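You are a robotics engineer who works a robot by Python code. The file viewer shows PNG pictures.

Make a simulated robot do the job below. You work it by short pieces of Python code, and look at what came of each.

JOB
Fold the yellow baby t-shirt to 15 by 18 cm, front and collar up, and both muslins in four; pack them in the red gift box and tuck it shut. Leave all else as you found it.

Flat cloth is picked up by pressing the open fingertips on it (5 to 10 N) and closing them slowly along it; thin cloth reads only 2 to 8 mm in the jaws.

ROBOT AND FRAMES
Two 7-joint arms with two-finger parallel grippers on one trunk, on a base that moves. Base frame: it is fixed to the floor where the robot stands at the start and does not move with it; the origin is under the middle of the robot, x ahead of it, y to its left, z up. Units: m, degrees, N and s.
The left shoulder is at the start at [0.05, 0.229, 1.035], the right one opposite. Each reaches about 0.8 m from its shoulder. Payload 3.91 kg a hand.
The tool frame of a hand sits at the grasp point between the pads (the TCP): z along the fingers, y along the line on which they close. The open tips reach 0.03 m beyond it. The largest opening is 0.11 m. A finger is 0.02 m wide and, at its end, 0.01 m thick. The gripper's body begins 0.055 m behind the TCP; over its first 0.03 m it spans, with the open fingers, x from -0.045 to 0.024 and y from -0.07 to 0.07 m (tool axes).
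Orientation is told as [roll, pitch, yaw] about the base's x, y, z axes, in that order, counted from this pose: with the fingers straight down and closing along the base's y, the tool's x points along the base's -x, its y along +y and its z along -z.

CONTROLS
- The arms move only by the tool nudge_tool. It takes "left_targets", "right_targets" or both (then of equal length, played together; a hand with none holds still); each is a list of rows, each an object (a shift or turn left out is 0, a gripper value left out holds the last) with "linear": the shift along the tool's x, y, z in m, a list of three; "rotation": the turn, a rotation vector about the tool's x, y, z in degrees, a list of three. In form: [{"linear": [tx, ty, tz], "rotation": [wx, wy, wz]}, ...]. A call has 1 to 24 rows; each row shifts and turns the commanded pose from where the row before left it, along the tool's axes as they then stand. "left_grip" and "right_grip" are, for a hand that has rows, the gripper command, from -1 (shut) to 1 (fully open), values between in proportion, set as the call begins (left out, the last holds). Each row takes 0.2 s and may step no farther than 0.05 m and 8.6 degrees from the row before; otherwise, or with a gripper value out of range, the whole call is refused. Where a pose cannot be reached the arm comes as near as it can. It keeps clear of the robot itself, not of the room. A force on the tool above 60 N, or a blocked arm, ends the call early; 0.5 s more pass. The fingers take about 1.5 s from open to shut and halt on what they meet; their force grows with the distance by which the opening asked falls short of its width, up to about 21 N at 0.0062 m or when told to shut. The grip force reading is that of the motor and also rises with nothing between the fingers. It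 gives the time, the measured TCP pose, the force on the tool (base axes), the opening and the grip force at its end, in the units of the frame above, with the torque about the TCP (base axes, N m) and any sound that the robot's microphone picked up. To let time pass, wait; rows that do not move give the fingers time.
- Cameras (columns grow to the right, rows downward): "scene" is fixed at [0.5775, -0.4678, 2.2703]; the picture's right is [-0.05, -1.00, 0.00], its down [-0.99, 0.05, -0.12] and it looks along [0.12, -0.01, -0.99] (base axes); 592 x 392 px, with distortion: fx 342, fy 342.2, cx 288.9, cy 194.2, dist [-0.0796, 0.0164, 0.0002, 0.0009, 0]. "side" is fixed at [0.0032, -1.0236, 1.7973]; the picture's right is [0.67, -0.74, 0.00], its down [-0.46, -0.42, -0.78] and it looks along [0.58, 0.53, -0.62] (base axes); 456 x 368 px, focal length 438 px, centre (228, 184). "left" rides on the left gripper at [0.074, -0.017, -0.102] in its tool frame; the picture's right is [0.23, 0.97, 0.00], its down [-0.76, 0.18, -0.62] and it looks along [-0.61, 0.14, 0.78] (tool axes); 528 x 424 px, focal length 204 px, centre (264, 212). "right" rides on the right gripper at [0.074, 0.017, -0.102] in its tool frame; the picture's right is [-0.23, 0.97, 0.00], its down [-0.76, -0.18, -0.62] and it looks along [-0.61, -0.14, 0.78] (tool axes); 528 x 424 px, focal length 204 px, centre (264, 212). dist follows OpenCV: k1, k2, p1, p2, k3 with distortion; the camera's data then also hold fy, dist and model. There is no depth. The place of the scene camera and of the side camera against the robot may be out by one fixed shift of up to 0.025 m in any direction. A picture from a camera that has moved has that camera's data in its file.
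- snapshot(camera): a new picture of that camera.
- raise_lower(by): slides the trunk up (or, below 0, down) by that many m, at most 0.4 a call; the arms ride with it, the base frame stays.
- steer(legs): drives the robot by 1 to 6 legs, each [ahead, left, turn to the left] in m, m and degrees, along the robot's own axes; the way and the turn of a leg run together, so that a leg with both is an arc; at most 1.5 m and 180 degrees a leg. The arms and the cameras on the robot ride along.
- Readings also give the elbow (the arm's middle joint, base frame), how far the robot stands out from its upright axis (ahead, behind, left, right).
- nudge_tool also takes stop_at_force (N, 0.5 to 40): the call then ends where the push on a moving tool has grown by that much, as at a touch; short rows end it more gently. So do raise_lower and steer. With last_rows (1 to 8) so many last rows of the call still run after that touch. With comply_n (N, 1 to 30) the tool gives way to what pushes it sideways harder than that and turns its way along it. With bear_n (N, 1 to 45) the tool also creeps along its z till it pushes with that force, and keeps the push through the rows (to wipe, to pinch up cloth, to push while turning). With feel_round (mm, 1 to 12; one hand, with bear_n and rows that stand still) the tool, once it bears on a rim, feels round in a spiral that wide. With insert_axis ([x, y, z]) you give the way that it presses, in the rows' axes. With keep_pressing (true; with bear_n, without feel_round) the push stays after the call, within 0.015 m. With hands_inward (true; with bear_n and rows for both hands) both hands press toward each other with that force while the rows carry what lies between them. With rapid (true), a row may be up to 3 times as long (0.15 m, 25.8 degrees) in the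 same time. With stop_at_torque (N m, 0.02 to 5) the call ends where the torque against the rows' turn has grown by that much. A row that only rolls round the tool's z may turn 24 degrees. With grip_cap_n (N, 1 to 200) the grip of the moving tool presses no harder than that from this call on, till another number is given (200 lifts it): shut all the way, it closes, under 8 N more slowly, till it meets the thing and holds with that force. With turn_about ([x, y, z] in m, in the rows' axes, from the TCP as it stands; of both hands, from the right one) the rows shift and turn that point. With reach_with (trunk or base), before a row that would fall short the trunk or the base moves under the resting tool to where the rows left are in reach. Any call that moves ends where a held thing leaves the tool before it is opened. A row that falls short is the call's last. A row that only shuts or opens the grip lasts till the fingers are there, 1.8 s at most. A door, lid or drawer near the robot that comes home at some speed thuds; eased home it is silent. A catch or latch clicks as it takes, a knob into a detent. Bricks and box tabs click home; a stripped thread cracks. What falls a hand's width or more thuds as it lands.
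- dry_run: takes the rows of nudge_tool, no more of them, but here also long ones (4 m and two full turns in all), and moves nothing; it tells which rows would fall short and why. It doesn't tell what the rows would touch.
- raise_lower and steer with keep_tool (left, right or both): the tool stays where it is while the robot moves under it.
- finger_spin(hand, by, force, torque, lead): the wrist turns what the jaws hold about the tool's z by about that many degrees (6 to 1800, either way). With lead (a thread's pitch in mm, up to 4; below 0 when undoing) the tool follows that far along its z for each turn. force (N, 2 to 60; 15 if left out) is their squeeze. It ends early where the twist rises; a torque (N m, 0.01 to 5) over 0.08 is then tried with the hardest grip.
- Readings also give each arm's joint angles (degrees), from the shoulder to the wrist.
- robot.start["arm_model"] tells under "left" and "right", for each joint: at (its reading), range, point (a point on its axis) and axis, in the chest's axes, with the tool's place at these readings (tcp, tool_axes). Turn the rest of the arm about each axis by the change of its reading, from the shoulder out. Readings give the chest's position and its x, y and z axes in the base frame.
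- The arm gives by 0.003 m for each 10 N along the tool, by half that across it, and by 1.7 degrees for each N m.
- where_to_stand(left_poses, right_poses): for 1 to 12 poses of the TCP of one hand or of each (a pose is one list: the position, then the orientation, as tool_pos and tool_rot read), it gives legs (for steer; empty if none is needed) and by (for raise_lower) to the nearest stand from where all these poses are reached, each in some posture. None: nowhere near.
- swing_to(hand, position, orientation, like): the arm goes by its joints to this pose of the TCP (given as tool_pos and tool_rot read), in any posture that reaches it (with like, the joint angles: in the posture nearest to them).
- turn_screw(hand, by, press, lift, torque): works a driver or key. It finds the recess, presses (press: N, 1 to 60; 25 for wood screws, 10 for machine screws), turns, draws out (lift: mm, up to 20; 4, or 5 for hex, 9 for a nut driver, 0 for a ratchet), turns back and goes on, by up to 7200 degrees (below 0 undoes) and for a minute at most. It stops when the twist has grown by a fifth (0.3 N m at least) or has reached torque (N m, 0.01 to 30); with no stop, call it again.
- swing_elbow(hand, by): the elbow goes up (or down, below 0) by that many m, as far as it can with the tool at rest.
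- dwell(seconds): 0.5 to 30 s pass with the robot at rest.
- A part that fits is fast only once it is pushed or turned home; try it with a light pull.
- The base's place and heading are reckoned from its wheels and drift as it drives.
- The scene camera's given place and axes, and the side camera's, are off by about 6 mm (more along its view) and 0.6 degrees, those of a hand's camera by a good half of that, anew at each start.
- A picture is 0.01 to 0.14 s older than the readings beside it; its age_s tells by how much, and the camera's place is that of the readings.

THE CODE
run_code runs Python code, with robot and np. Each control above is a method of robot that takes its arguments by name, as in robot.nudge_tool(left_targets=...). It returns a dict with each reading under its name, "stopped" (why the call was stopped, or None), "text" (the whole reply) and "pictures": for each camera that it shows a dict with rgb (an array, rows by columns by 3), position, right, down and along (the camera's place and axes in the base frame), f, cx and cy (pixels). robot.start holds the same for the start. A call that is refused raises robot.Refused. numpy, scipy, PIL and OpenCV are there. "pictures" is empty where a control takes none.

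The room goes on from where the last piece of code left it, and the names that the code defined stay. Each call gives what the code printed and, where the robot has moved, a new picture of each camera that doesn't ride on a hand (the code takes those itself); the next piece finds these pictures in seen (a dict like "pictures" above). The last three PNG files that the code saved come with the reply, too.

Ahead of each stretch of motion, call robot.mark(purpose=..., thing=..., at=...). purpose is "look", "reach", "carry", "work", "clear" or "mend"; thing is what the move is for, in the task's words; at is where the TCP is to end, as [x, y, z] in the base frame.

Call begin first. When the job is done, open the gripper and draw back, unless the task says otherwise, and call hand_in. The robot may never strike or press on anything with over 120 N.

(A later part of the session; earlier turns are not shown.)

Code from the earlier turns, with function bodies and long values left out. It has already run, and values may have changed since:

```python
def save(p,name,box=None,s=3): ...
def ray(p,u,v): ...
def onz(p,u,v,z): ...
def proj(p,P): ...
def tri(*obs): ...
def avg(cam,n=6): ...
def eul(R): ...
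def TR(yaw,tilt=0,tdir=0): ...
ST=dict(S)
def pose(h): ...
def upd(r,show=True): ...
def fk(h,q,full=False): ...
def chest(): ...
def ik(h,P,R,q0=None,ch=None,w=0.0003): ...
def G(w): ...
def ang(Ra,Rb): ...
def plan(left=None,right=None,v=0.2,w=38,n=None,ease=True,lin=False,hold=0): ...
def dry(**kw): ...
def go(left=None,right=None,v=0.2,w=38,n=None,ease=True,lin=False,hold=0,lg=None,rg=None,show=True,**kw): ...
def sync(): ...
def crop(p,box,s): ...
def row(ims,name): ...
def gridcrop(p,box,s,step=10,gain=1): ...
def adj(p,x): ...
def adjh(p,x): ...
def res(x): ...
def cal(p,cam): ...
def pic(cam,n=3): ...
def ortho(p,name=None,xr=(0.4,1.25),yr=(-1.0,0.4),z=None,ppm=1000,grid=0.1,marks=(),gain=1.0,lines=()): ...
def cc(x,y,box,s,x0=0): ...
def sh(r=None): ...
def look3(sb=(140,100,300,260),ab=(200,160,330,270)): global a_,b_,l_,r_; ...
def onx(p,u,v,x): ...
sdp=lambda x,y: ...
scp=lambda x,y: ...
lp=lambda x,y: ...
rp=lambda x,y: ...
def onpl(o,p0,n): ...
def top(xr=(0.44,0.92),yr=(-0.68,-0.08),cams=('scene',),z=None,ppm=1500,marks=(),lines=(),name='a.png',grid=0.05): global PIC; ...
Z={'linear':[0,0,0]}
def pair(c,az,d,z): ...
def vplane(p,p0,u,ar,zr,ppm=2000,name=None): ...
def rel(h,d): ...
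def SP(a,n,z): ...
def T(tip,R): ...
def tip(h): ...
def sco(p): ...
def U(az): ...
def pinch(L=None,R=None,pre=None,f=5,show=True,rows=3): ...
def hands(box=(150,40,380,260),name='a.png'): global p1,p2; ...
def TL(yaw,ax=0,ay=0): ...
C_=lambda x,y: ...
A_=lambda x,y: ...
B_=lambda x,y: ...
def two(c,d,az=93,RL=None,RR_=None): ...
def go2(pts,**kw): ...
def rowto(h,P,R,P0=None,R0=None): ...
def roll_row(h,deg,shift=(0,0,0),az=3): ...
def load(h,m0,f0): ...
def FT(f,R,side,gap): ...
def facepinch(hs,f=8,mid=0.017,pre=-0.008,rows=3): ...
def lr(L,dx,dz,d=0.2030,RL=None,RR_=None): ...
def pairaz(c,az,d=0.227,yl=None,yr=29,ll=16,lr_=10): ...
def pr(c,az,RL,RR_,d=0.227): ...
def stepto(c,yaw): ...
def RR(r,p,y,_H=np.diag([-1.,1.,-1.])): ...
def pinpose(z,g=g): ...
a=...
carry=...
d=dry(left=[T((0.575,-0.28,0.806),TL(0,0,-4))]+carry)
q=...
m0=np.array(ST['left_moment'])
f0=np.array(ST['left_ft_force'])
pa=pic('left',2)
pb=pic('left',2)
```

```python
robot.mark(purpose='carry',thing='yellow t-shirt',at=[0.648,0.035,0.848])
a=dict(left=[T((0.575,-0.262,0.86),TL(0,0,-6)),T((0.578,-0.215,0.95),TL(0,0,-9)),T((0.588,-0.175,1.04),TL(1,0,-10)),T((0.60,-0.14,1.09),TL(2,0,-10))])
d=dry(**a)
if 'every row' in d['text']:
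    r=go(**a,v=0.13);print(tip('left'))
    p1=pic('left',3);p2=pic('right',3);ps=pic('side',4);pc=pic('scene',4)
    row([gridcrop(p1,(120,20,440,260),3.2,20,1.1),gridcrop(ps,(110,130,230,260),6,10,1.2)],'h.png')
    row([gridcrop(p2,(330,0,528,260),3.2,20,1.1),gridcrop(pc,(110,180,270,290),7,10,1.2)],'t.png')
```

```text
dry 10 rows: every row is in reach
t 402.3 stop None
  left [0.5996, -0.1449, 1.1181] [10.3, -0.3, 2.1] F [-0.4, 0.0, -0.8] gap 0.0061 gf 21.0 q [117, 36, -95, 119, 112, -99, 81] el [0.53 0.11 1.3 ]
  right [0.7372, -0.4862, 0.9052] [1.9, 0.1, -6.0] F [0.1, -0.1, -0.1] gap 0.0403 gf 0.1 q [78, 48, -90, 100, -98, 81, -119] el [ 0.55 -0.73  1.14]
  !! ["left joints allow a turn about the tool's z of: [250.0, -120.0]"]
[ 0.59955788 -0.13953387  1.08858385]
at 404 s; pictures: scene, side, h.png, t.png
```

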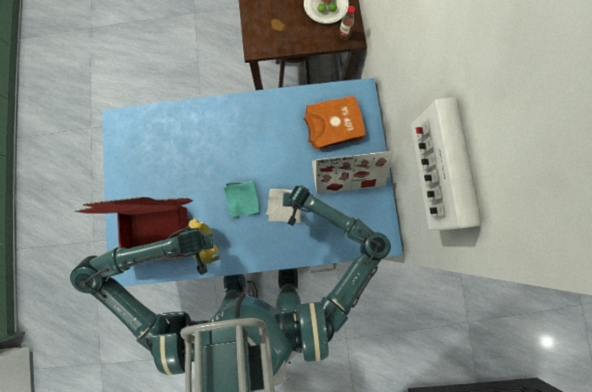

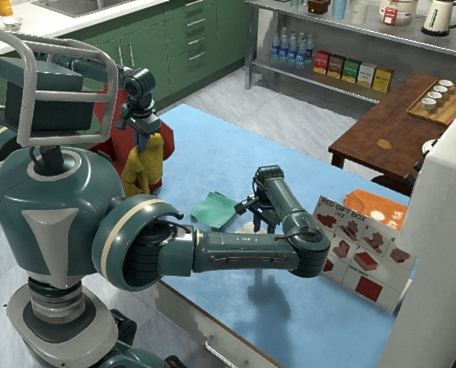

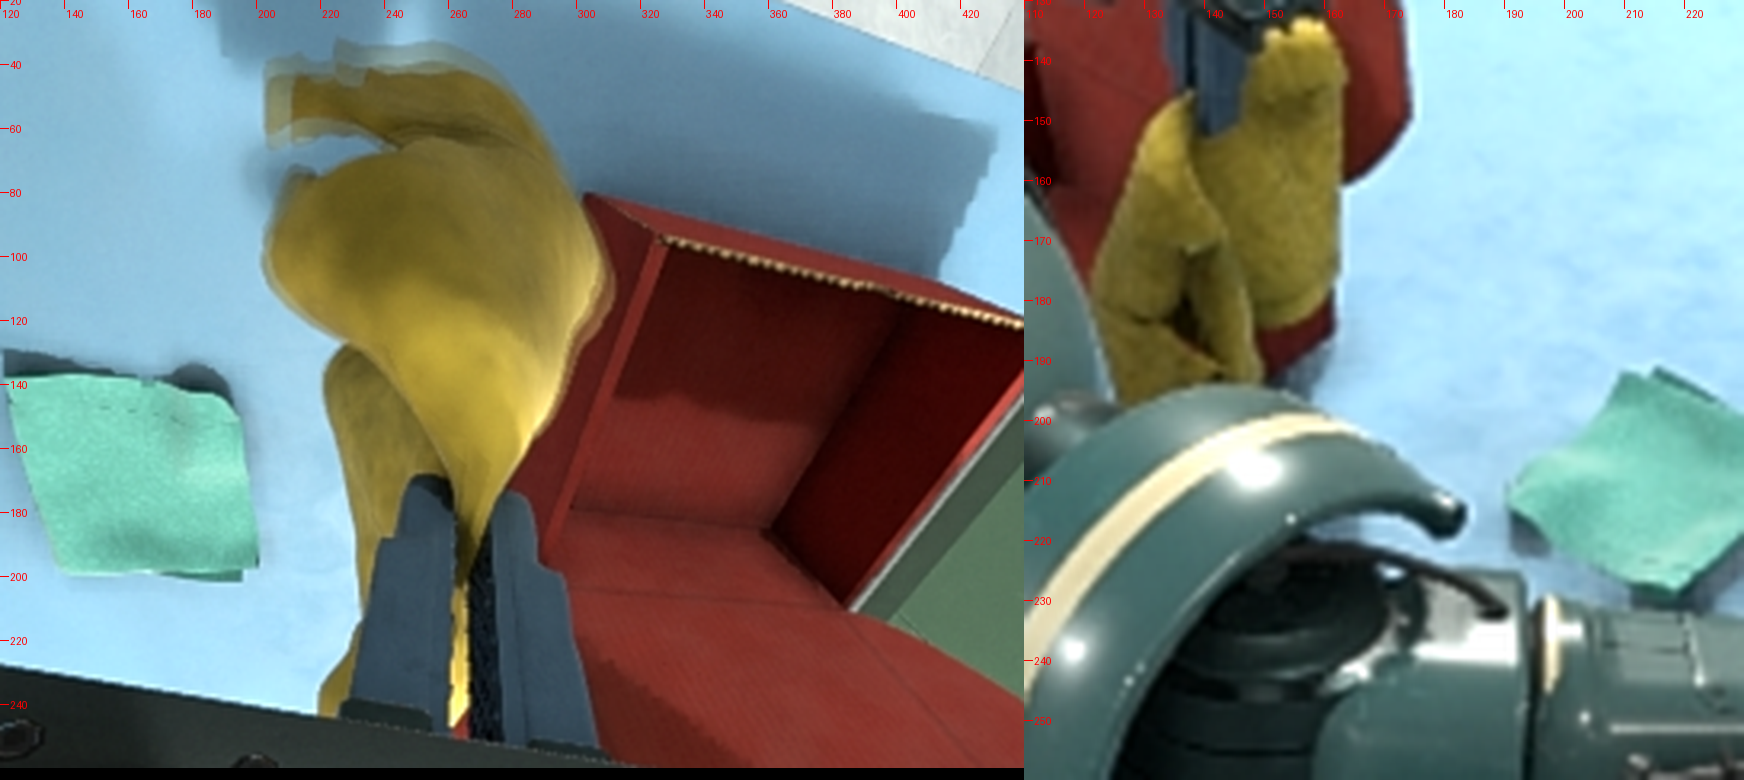

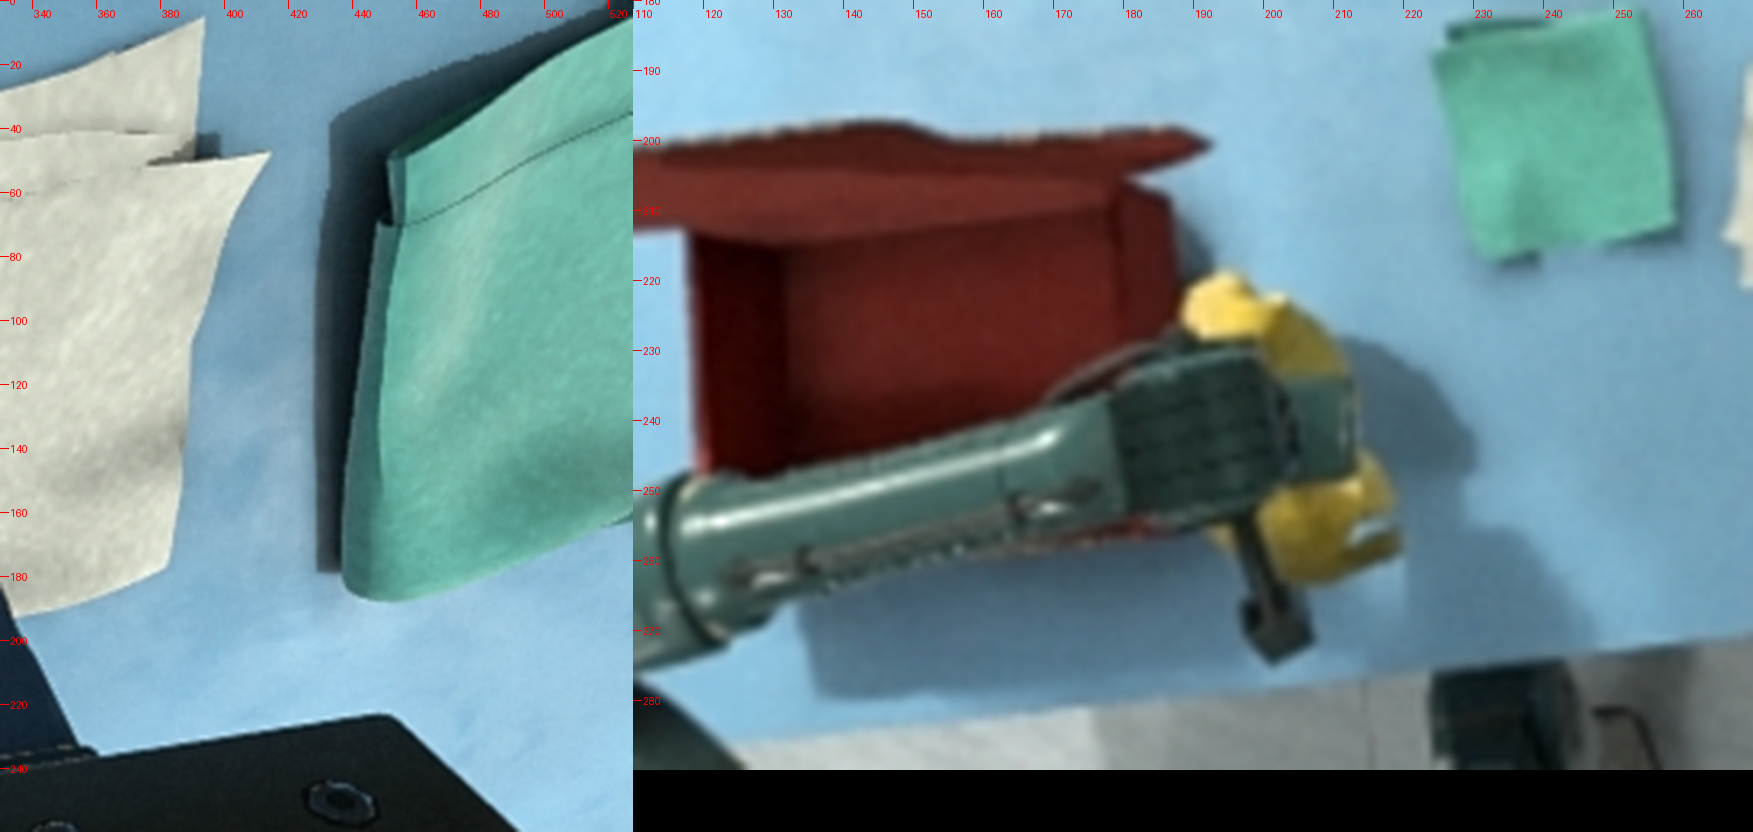

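```python
p1=pic('left',4);ps=pic('side',8);pc=pic('scene',8)
row([gridcrop(p1,(180,20,330,260),4,10,1.3),gridcrop(ps,(110,125,180,205),11,5,1.4),gridcrop(pc,(180,210,230,275),11,5,1.3)],'h.png')
print(p1['position'],tip('left'))
```

```text
[ 0.52718436 -0.18109247  1.21564002] [ 0.59955788 -0.13953387  1.08858385]
at 404 s; pictures: h.png
```

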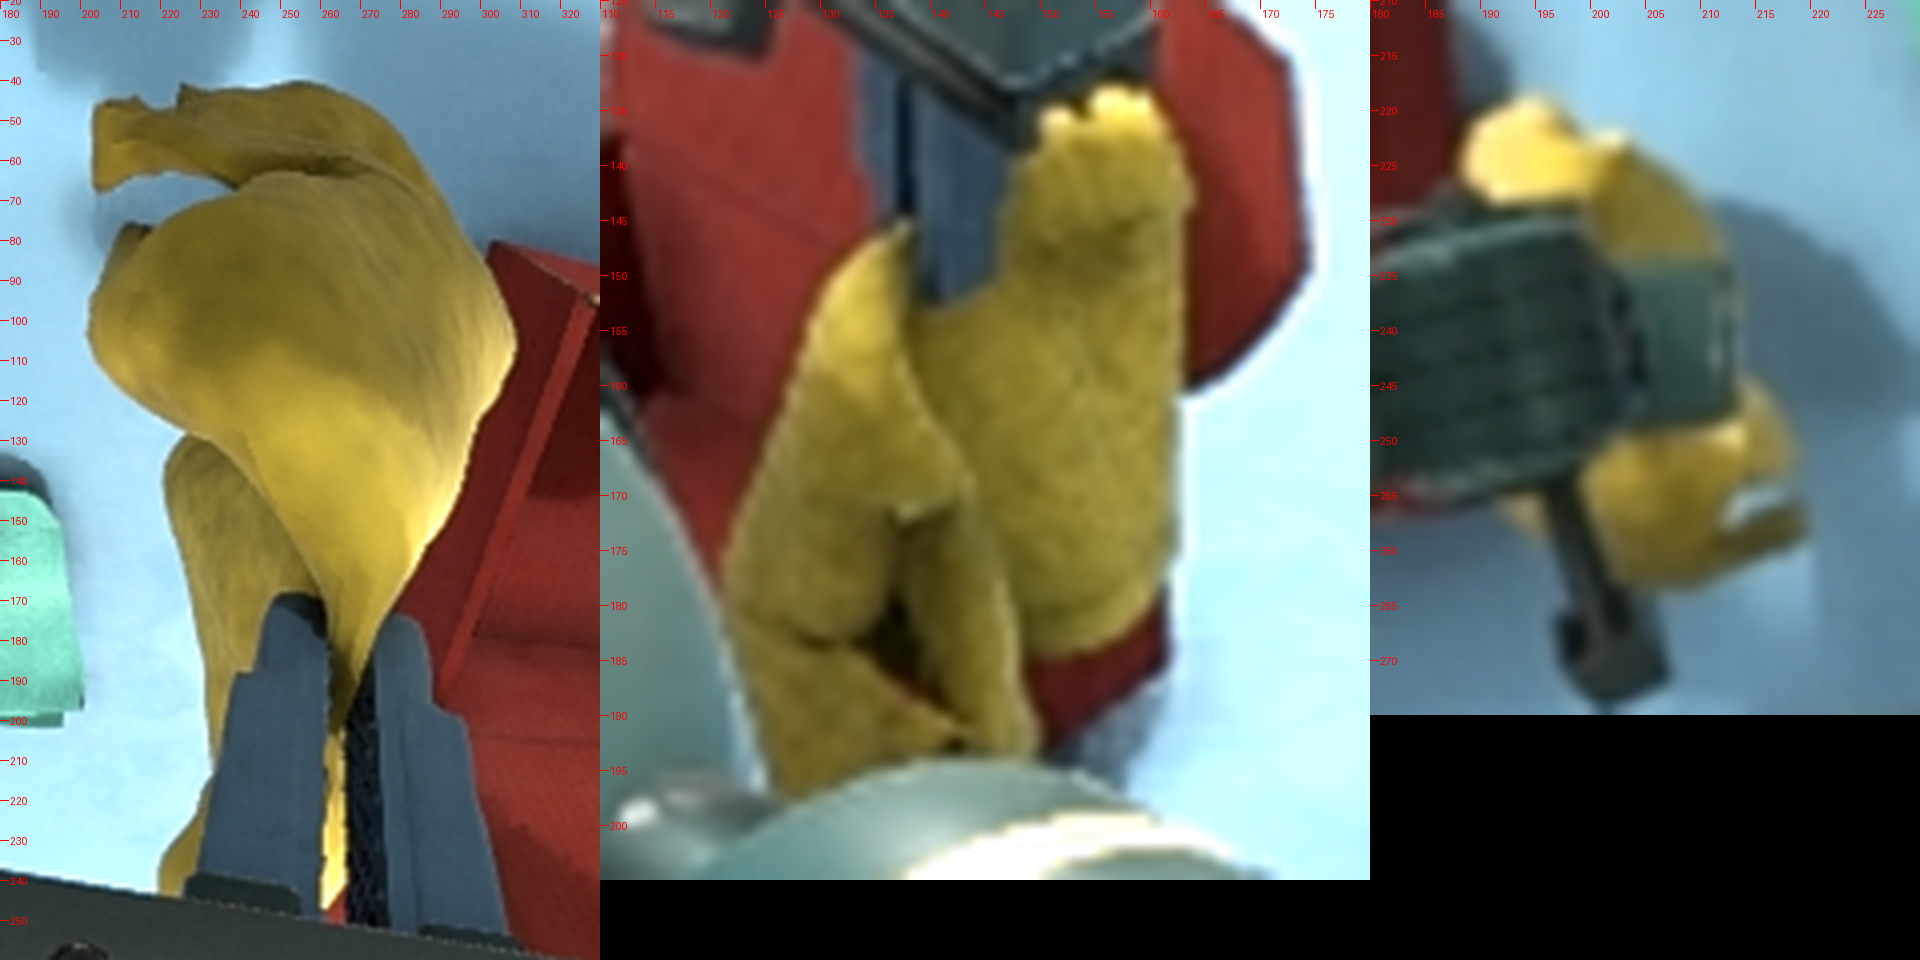

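```python
print('sleeve tip',tri((p1,204,55),(pc,219.5,258.5)))
print('hem near corner',tri((p1,209,80),(pc,217,250)))
print('near shoulder',tri((p1,256,42),(pc,207,263)))
print('far top corner',tri((ps,156,135),(pc,194,222)))
print('hem far bottom',tri((ps,156,183),(pc,208,228)),tri((ps,156,183),(p1,224,135)))
for n,uv,z in [('NR rim inner',(328,96),0.907),('FR floor',(298,178),0.803),('FL floor',(360,186),0.803),('FL rim',(385,209),0.907),('NL floor',(403,115),0.803),('front rim',(435,122),0.907),('FR rim inner',(294,193),0.907)]:
    print(n,onz(p1,*uv,z).round(3))
ortho(p1,'t.png',(0.50,0.80),(-0.06,0.28),0.907,3000,0.02,(),gain=1.6)
ortho(p1,'u.png',(0.50,0.80),(-0.06,0.28),0.803,3000,0.02,(),gain=2.2)
```

```text
sleeve tip (array([ 0.5431, -0.191 ,  0.9977]), [0.0021, 0.0021])
hem near corner (array([ 0.5685, -0.1821,  0.9764]), [0.0043, 0.0043])
near shoulder (array([ 0.5274, -0.1536,  1.0268]), [0.0019, 0.0019])
far top corner (array([ 0.6721, -0.1311,  1.1003]), [0.0, 0.0])
hem far bottom (array([ 0.6527, -0.1349,  0.9356]), [0.0057, 0.0057]) (array([ 0.6216, -0.1634,  0.9673]), [0.0032, 0.0032])
NR rim inner [ 0.555 -0.023  0.907]
FR floor [0.747 0.041 0.803]
FL floor [0.741 0.226 0.803]
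FL rim [0.735 0.228 0.907]
NL floor [0.557 0.216 0.803]
front rim [0.545 0.186 0.907]
FR rim inner [ 0.725 -0.01   0.907]
at 404 s; pictures: t.png, u.png
```

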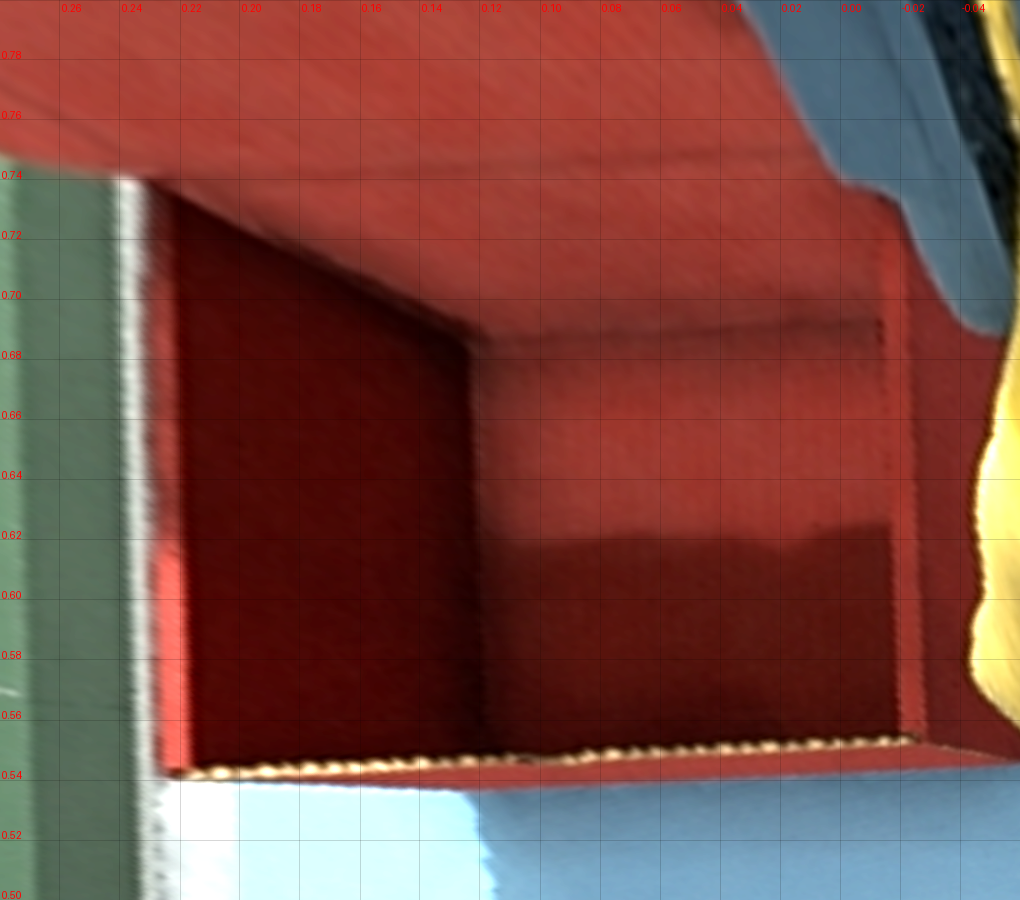

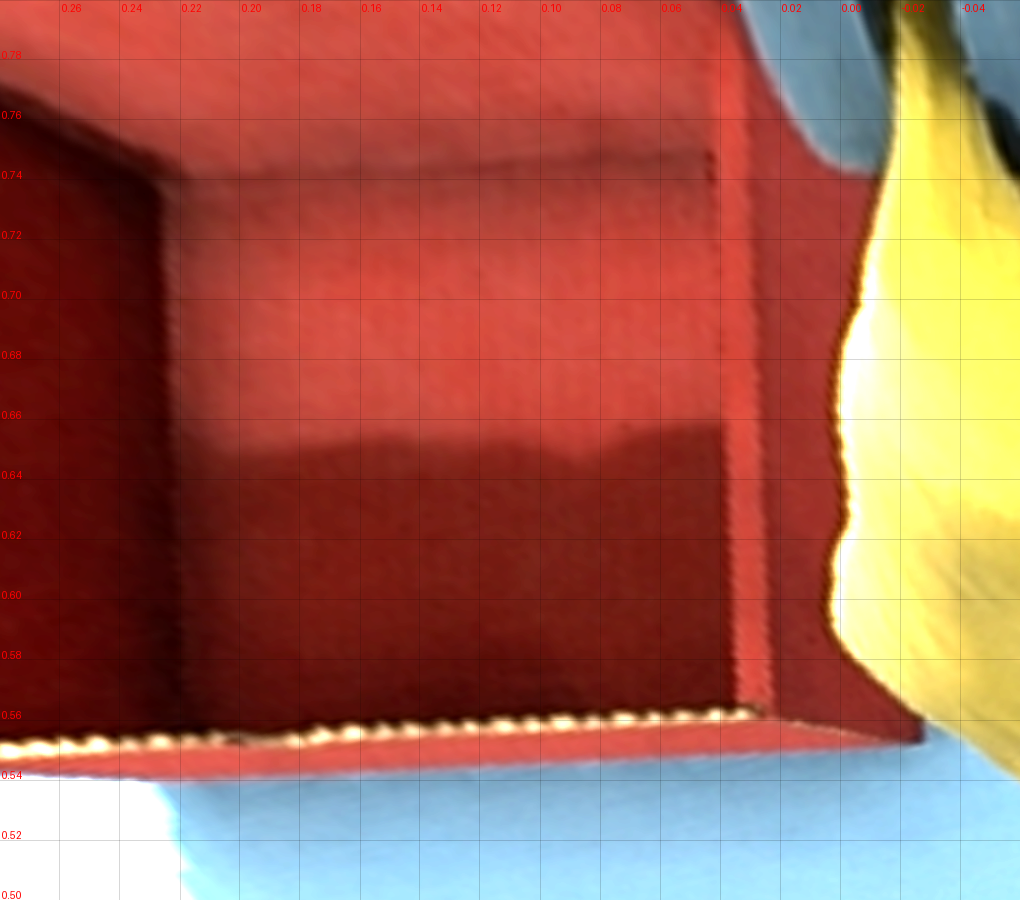

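```python
a=dict(left=[T((0.622,-0.075,1.102),TL(2,0,-10)),T((0.645,0.03,1.10),TL(3,0,-11)),T((0.649,0.125,1.065),TL(3,0,-14)),T((0.649,0.168,1.015),TL(3,0,-17)),T((0.649,0.175,0.985),TL(3,0,-18))])
d=dry(**a)
if 'every row' in d['text']:
    r=go(**a,v=0.12);print(tip('left'))
    p1=pic('left',3);ps=pic('side',4);pc=pic('scene',4)
    row([gridcrop(p1,(120,10,400,260),3.6,20,1.5),gridcrop(pc,(105,185,200,275),9,10,1.4)],'h.png')
```

```text
dry 11 rows: every row is in reach
t 408.1 stop None
  left [0.6492, 0.1655, 1.012] [17.8, -0.7, 3.0] F [-0.9, -0.2, -0.8] gap 0.0058 gf 21.3 q [106, 75, -107, 108, 78, -96, 32] el [0.38 0.24 1.21]
  right [0.7373, -0.4861, 0.9051] [1.8, 0.1, -6.0] F [0.0, 0.0, -0.2] gap 0.0403 gf 0.0 q [78, 48, -90, 100, -98, 81, -119] el [ 0.55 -0.73  1.14]
  !! ["left joints allow a turn about the tool's z of: [200.0, -140.0]"]
[0.64906852 0.17467655 0.98343825]
at 410 s; pictures: scene, side, h.png
```

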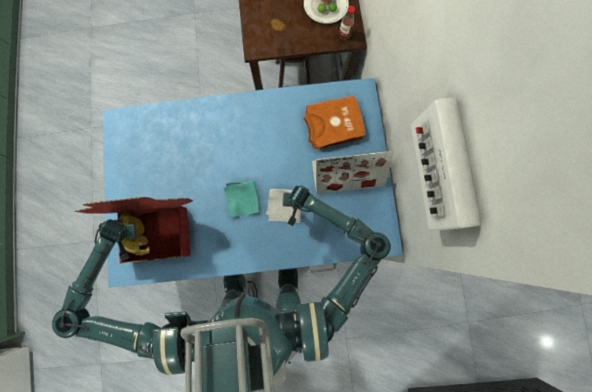

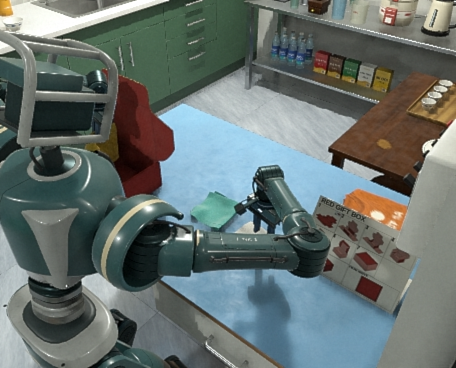

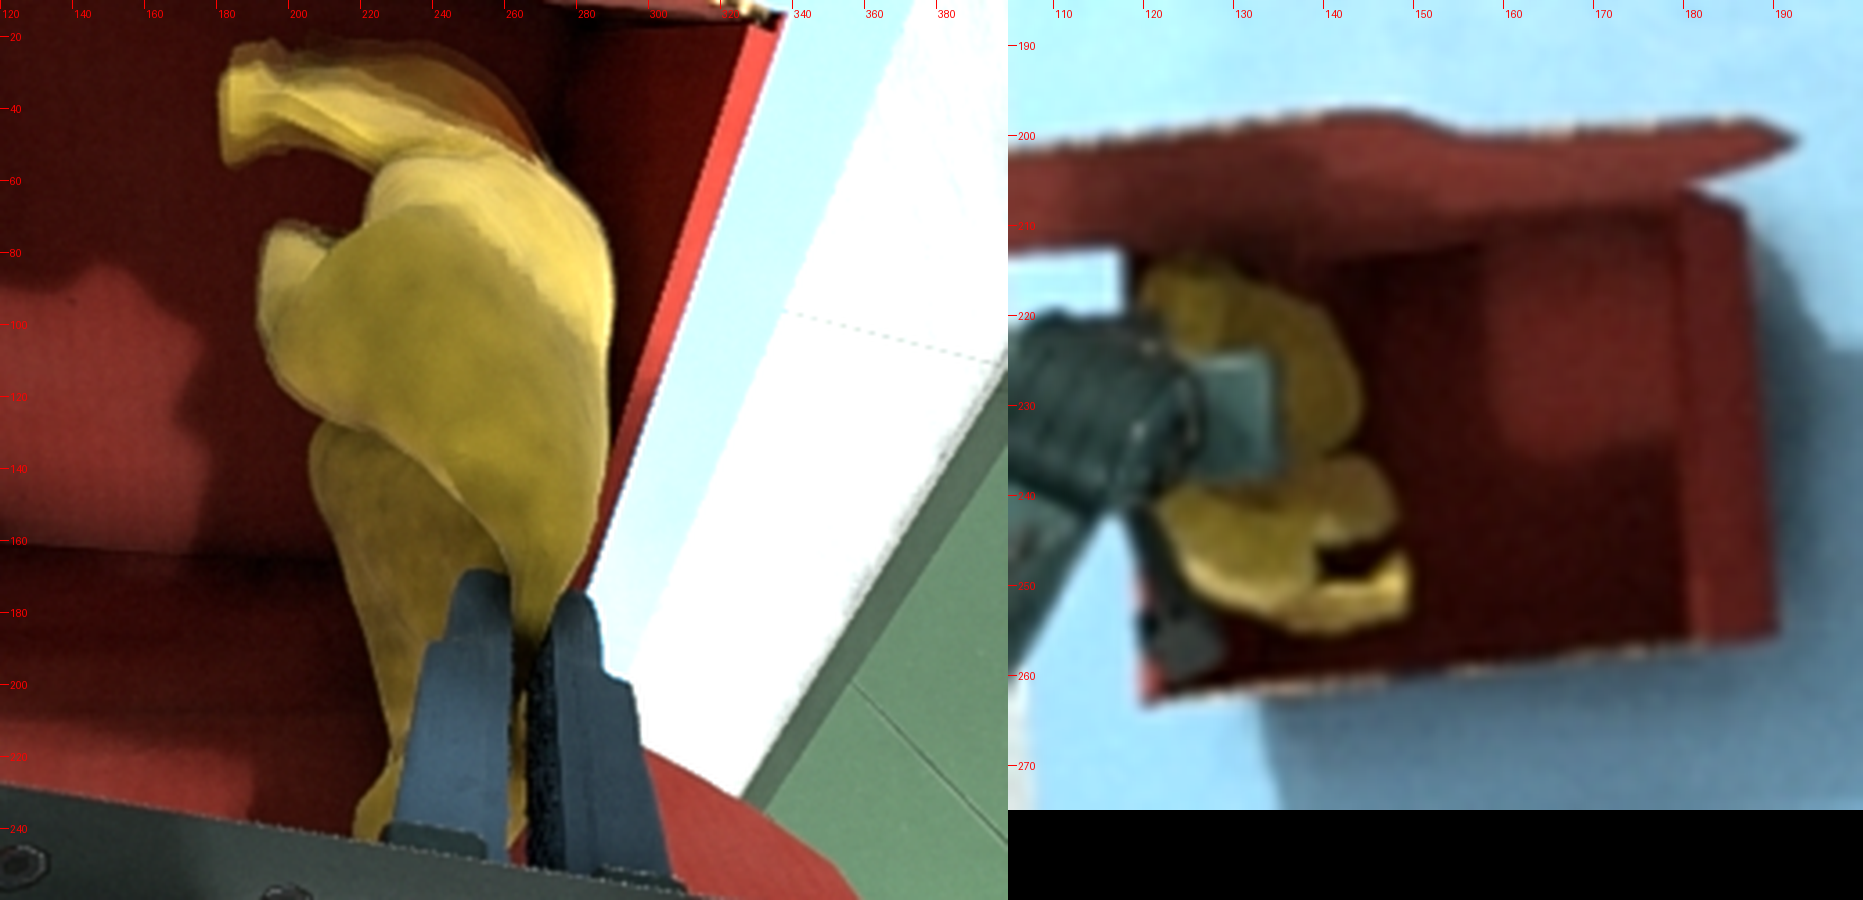

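```python
a=dict(left=[T((0.646,0.164,0.962),TL(4,0,-18)),T((0.638,0.136,0.938),TL(6,0,-18)),T((0.633,0.100,0.915),TL(7,0,-17))])
d=dry(**a)
if 'every row' in d['text']:
    r=go(**a,v=0.08);print(tip('left'))
    p1=pic('left',3);pc=pic('scene',4)
    row([gridcrop(p1,(140,0,420,250),3.6,20,1.5),gridcrop(pc,(105,185,200,275),9,10,1.4)],'h.png')
```

```text
dry 4 rows: every row is in reach
t 412.1 stop None
  left [0.6336, 0.0909, 0.9434] [17.1, -2.0, 6.4] F [-0.8, -0.1, -0.6] gap 0.0058 gf 21.0 q [100, 69, -113, 117, 75, -88, 53] el [0.41 0.22 1.2 ]
  right [0.7372, -0.4861, 0.9051] [1.8, 0.1, -6.0] F [0.0, 0.2, -0.2] gap 0.0403 gf 0.2 q [78, 48, -90, 100, -98, 81, -119] el [ 0.55 -0.73  1.14]
  !! ["left joints allow a turn about the tool's z of: [220.0, -120.0]"]
[0.63361117 0.09977778 0.91474368]
at 413 s; pictures: scene, side, h.png
```

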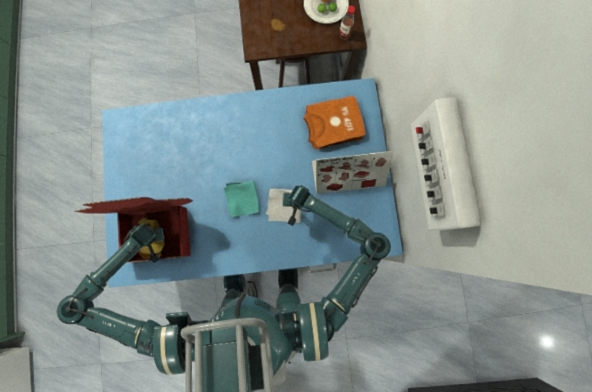

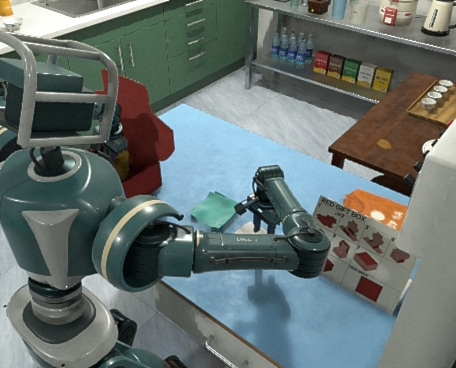

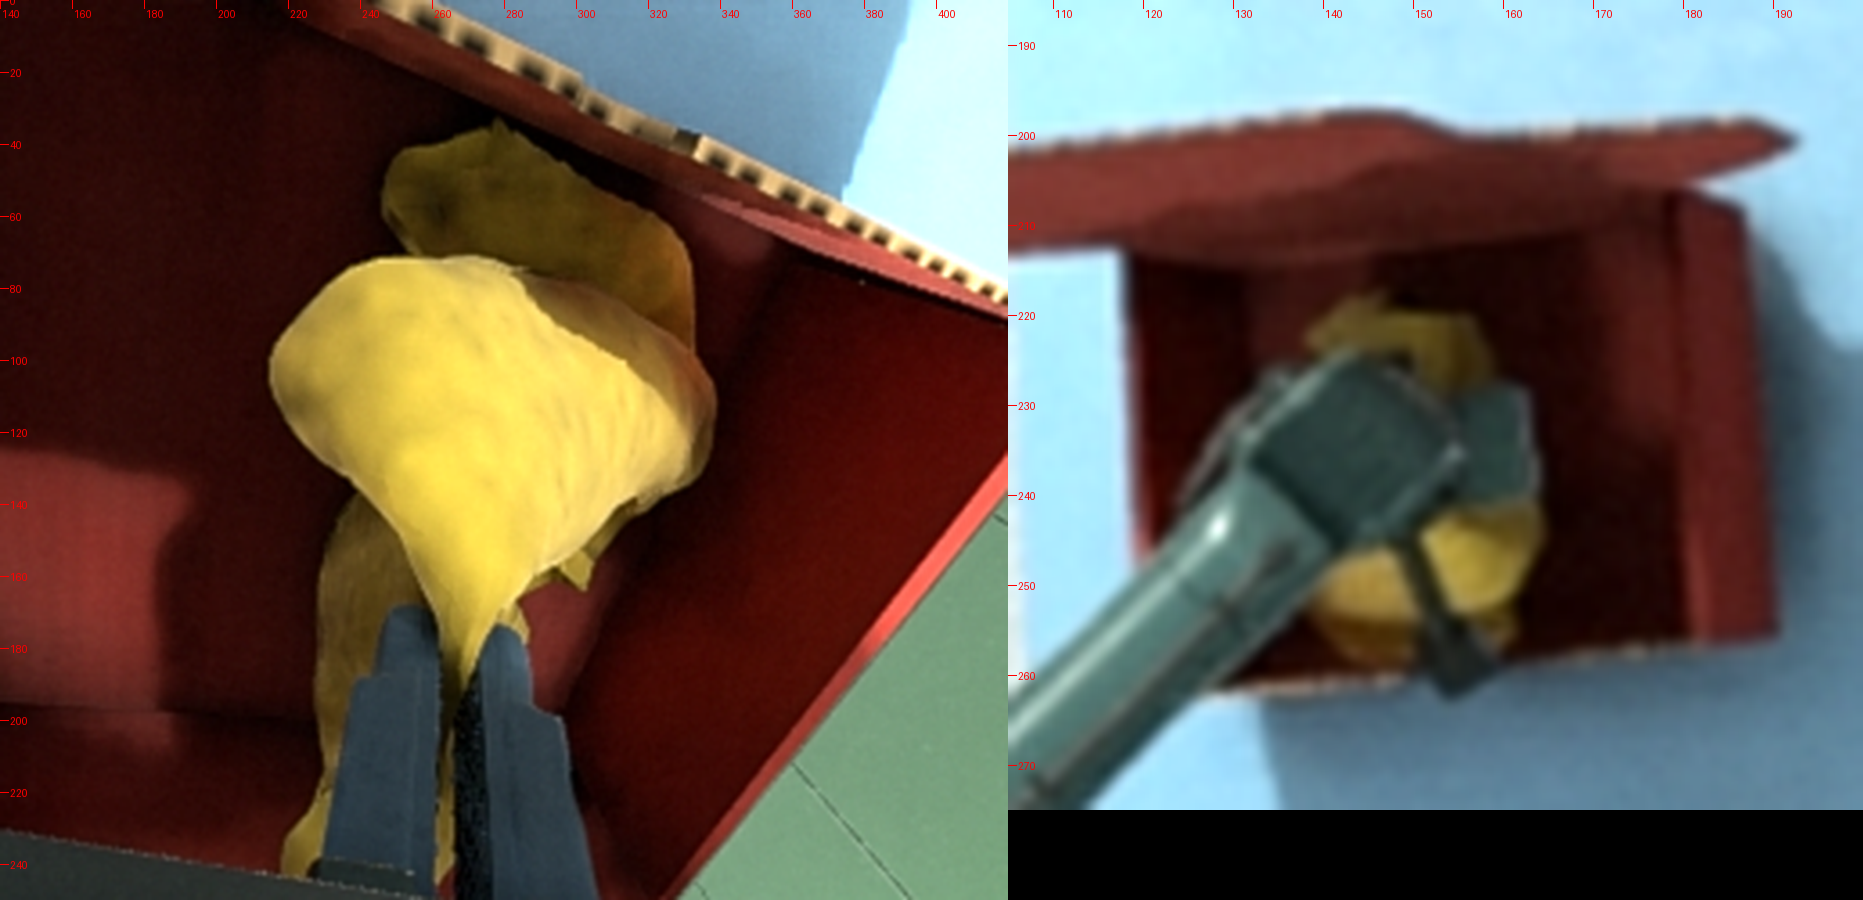

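```python
a=dict(left=[T((0.632,0.066,0.895),TL(6,0,-9)),T((0.636,0.040,0.866),TL(5,0,0))])
d=dry(**a)
if 'every row' in d['text']:
    r=go(**a,v=0.08);print(tip('left'))
    p1=pic('left',3);pc=pic('scene',4)
    row([gridcrop(p1,(170,0,450,250),3.6,20,1.5),gridcrop(pc,(105,185,200,275),9,10,1.4)],'h.png')
```

```text
dry 4 rows: every row is in reach
t 414.1 stop None
  left [0.636, 0.0399, 0.8963] [0.0, -0.1, 5.2] F [-0.2, 0.3, 0.2] gap 0.0058 gf 21.2 q [92, 68, -111, 114, 82, -72, 49] el [0.42 0.22 1.18]
  right [0.7372, -0.4861, 0.9051] [1.8, 0.1, -6.0] F [0.2, 0.1, -0.3] gap 0.0403 gf 0.0 q [78, 48, -90, 100, -98, 81, -119] el [ 0.55 -0.73  1.14]
  !! ["left joints allow a turn about the tool's z of: [220.0, -120.0]"]
[0.63605214 0.03990475 0.86630005]
at 414 s; pictures: scene, side, h.png
```

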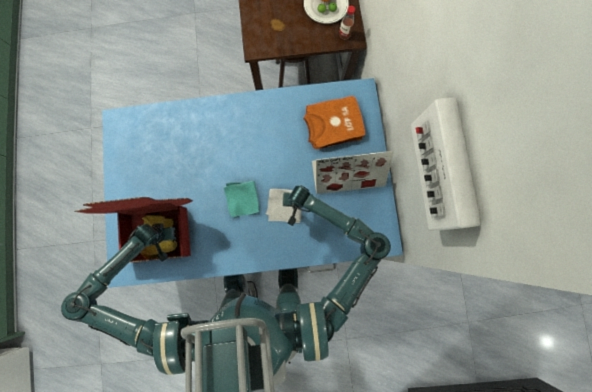

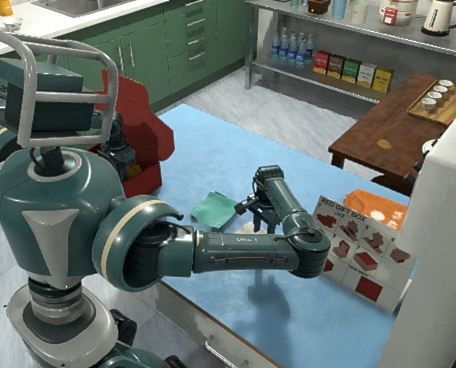

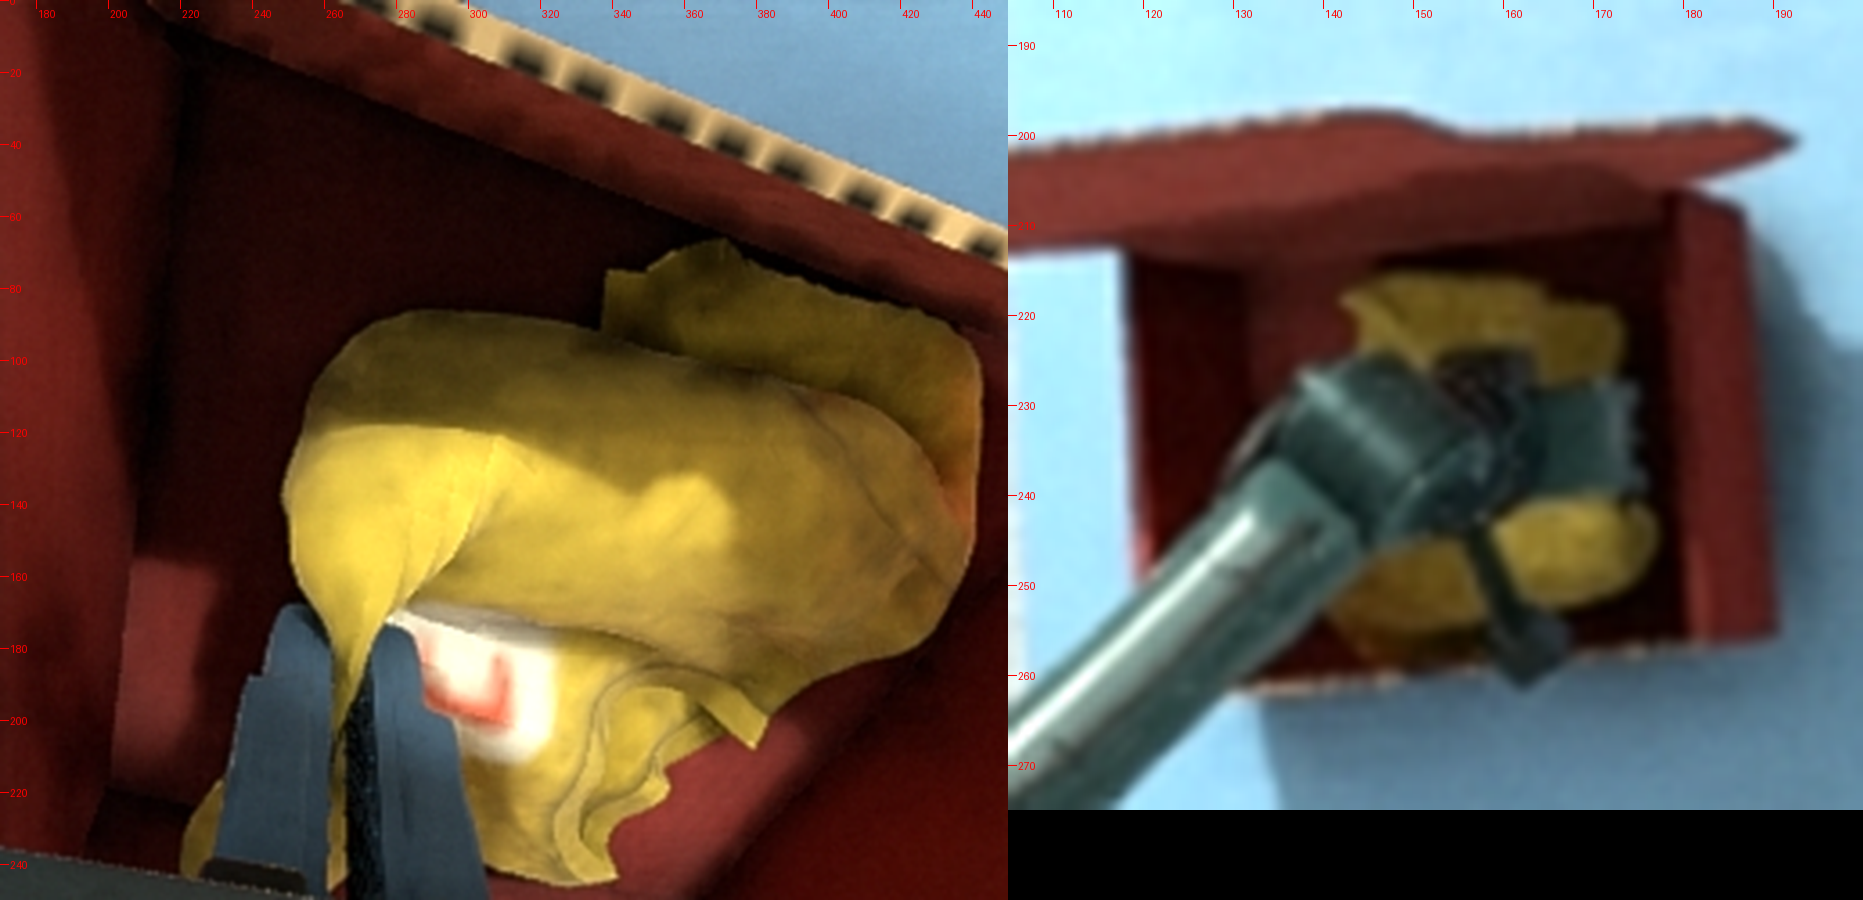

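```python
p1=pic('left',5);pc=pic('scene',8)
row([ortho(p1,None,(0.52,0.78),(-0.04,0.24),0.812,3300,0.02,(),gain=2.0),ortho(pc,None,(0.52,0.78),(-0.04,0.24),0.812,3300,0.02,(),gain=1.8)],'t.png')
row([gridcrop(p1,(300,40,470,220),6,10,2.4)],'h.png')
```

```text
at 414 s; pictures: t.png, h.png
```

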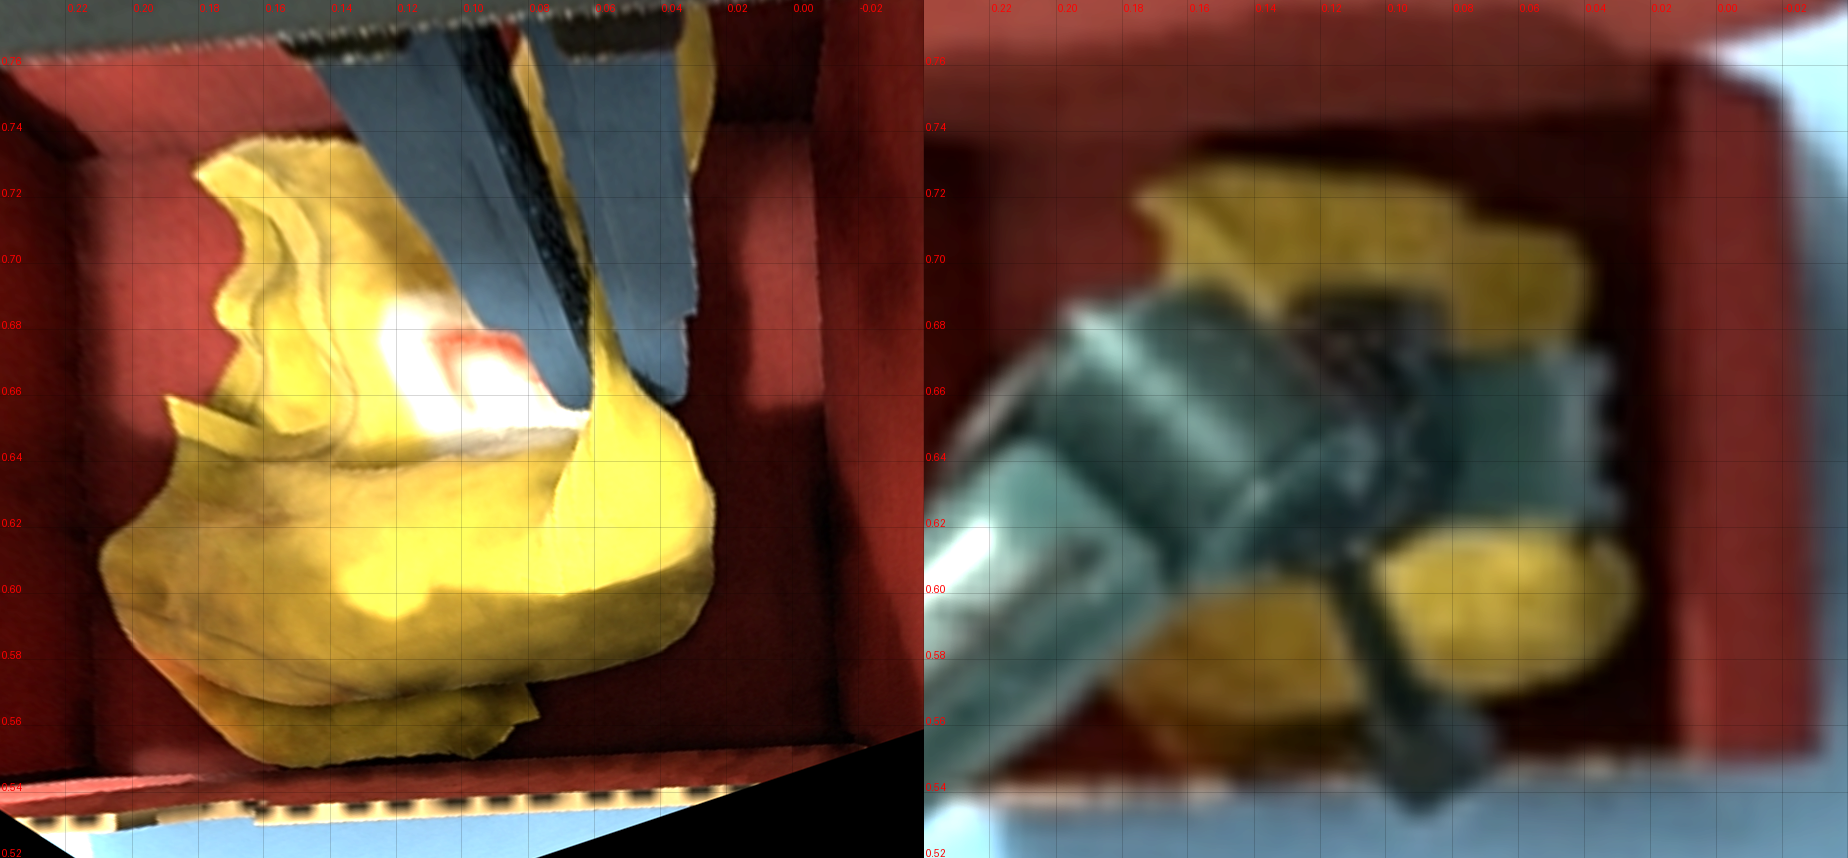

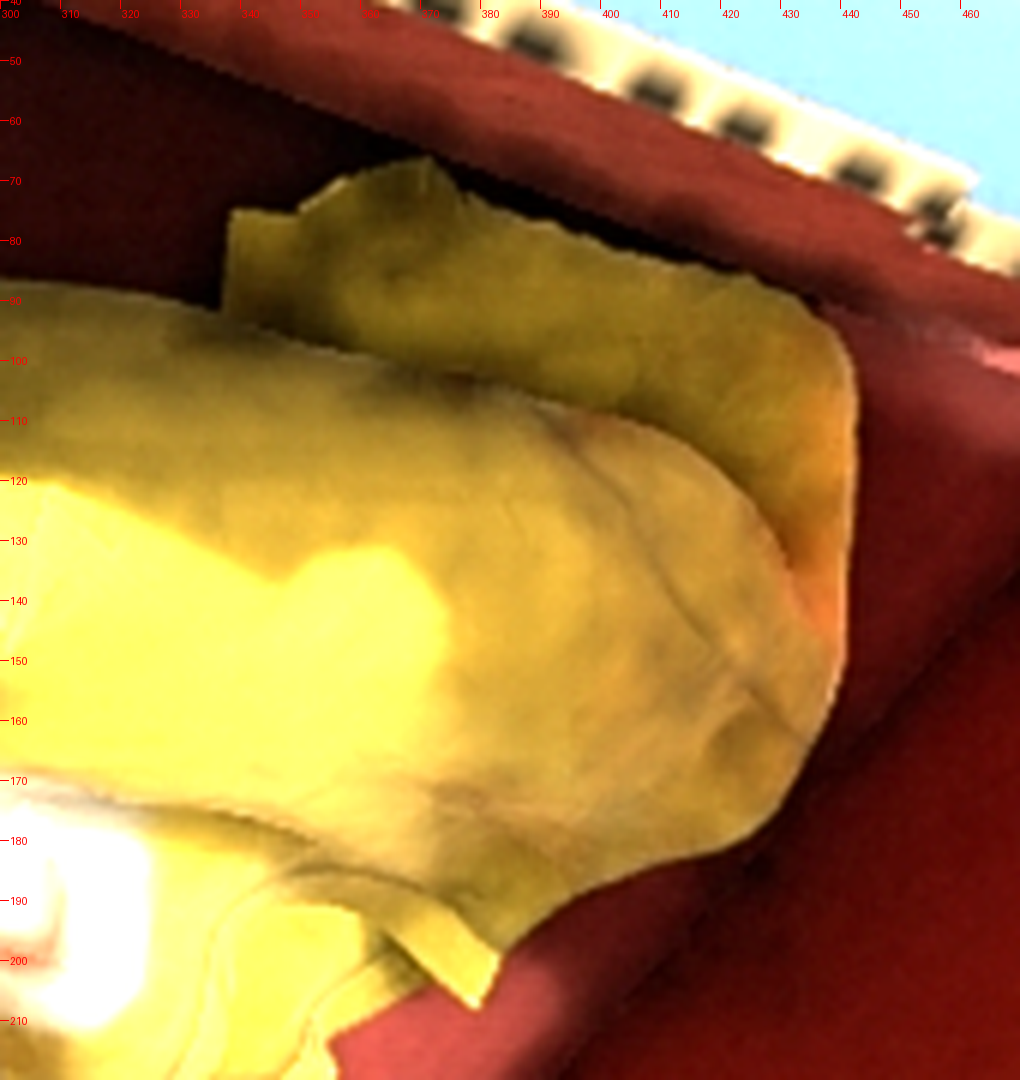

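```python
p0=cal(robot.start['pictures']['scene'],'scene')
ortho(p0,'t.png',(0.42,1.05),(-0.72,0.05),0.802,1900,0.05,())
```

```text
at 414 s; pictures: t.png
```

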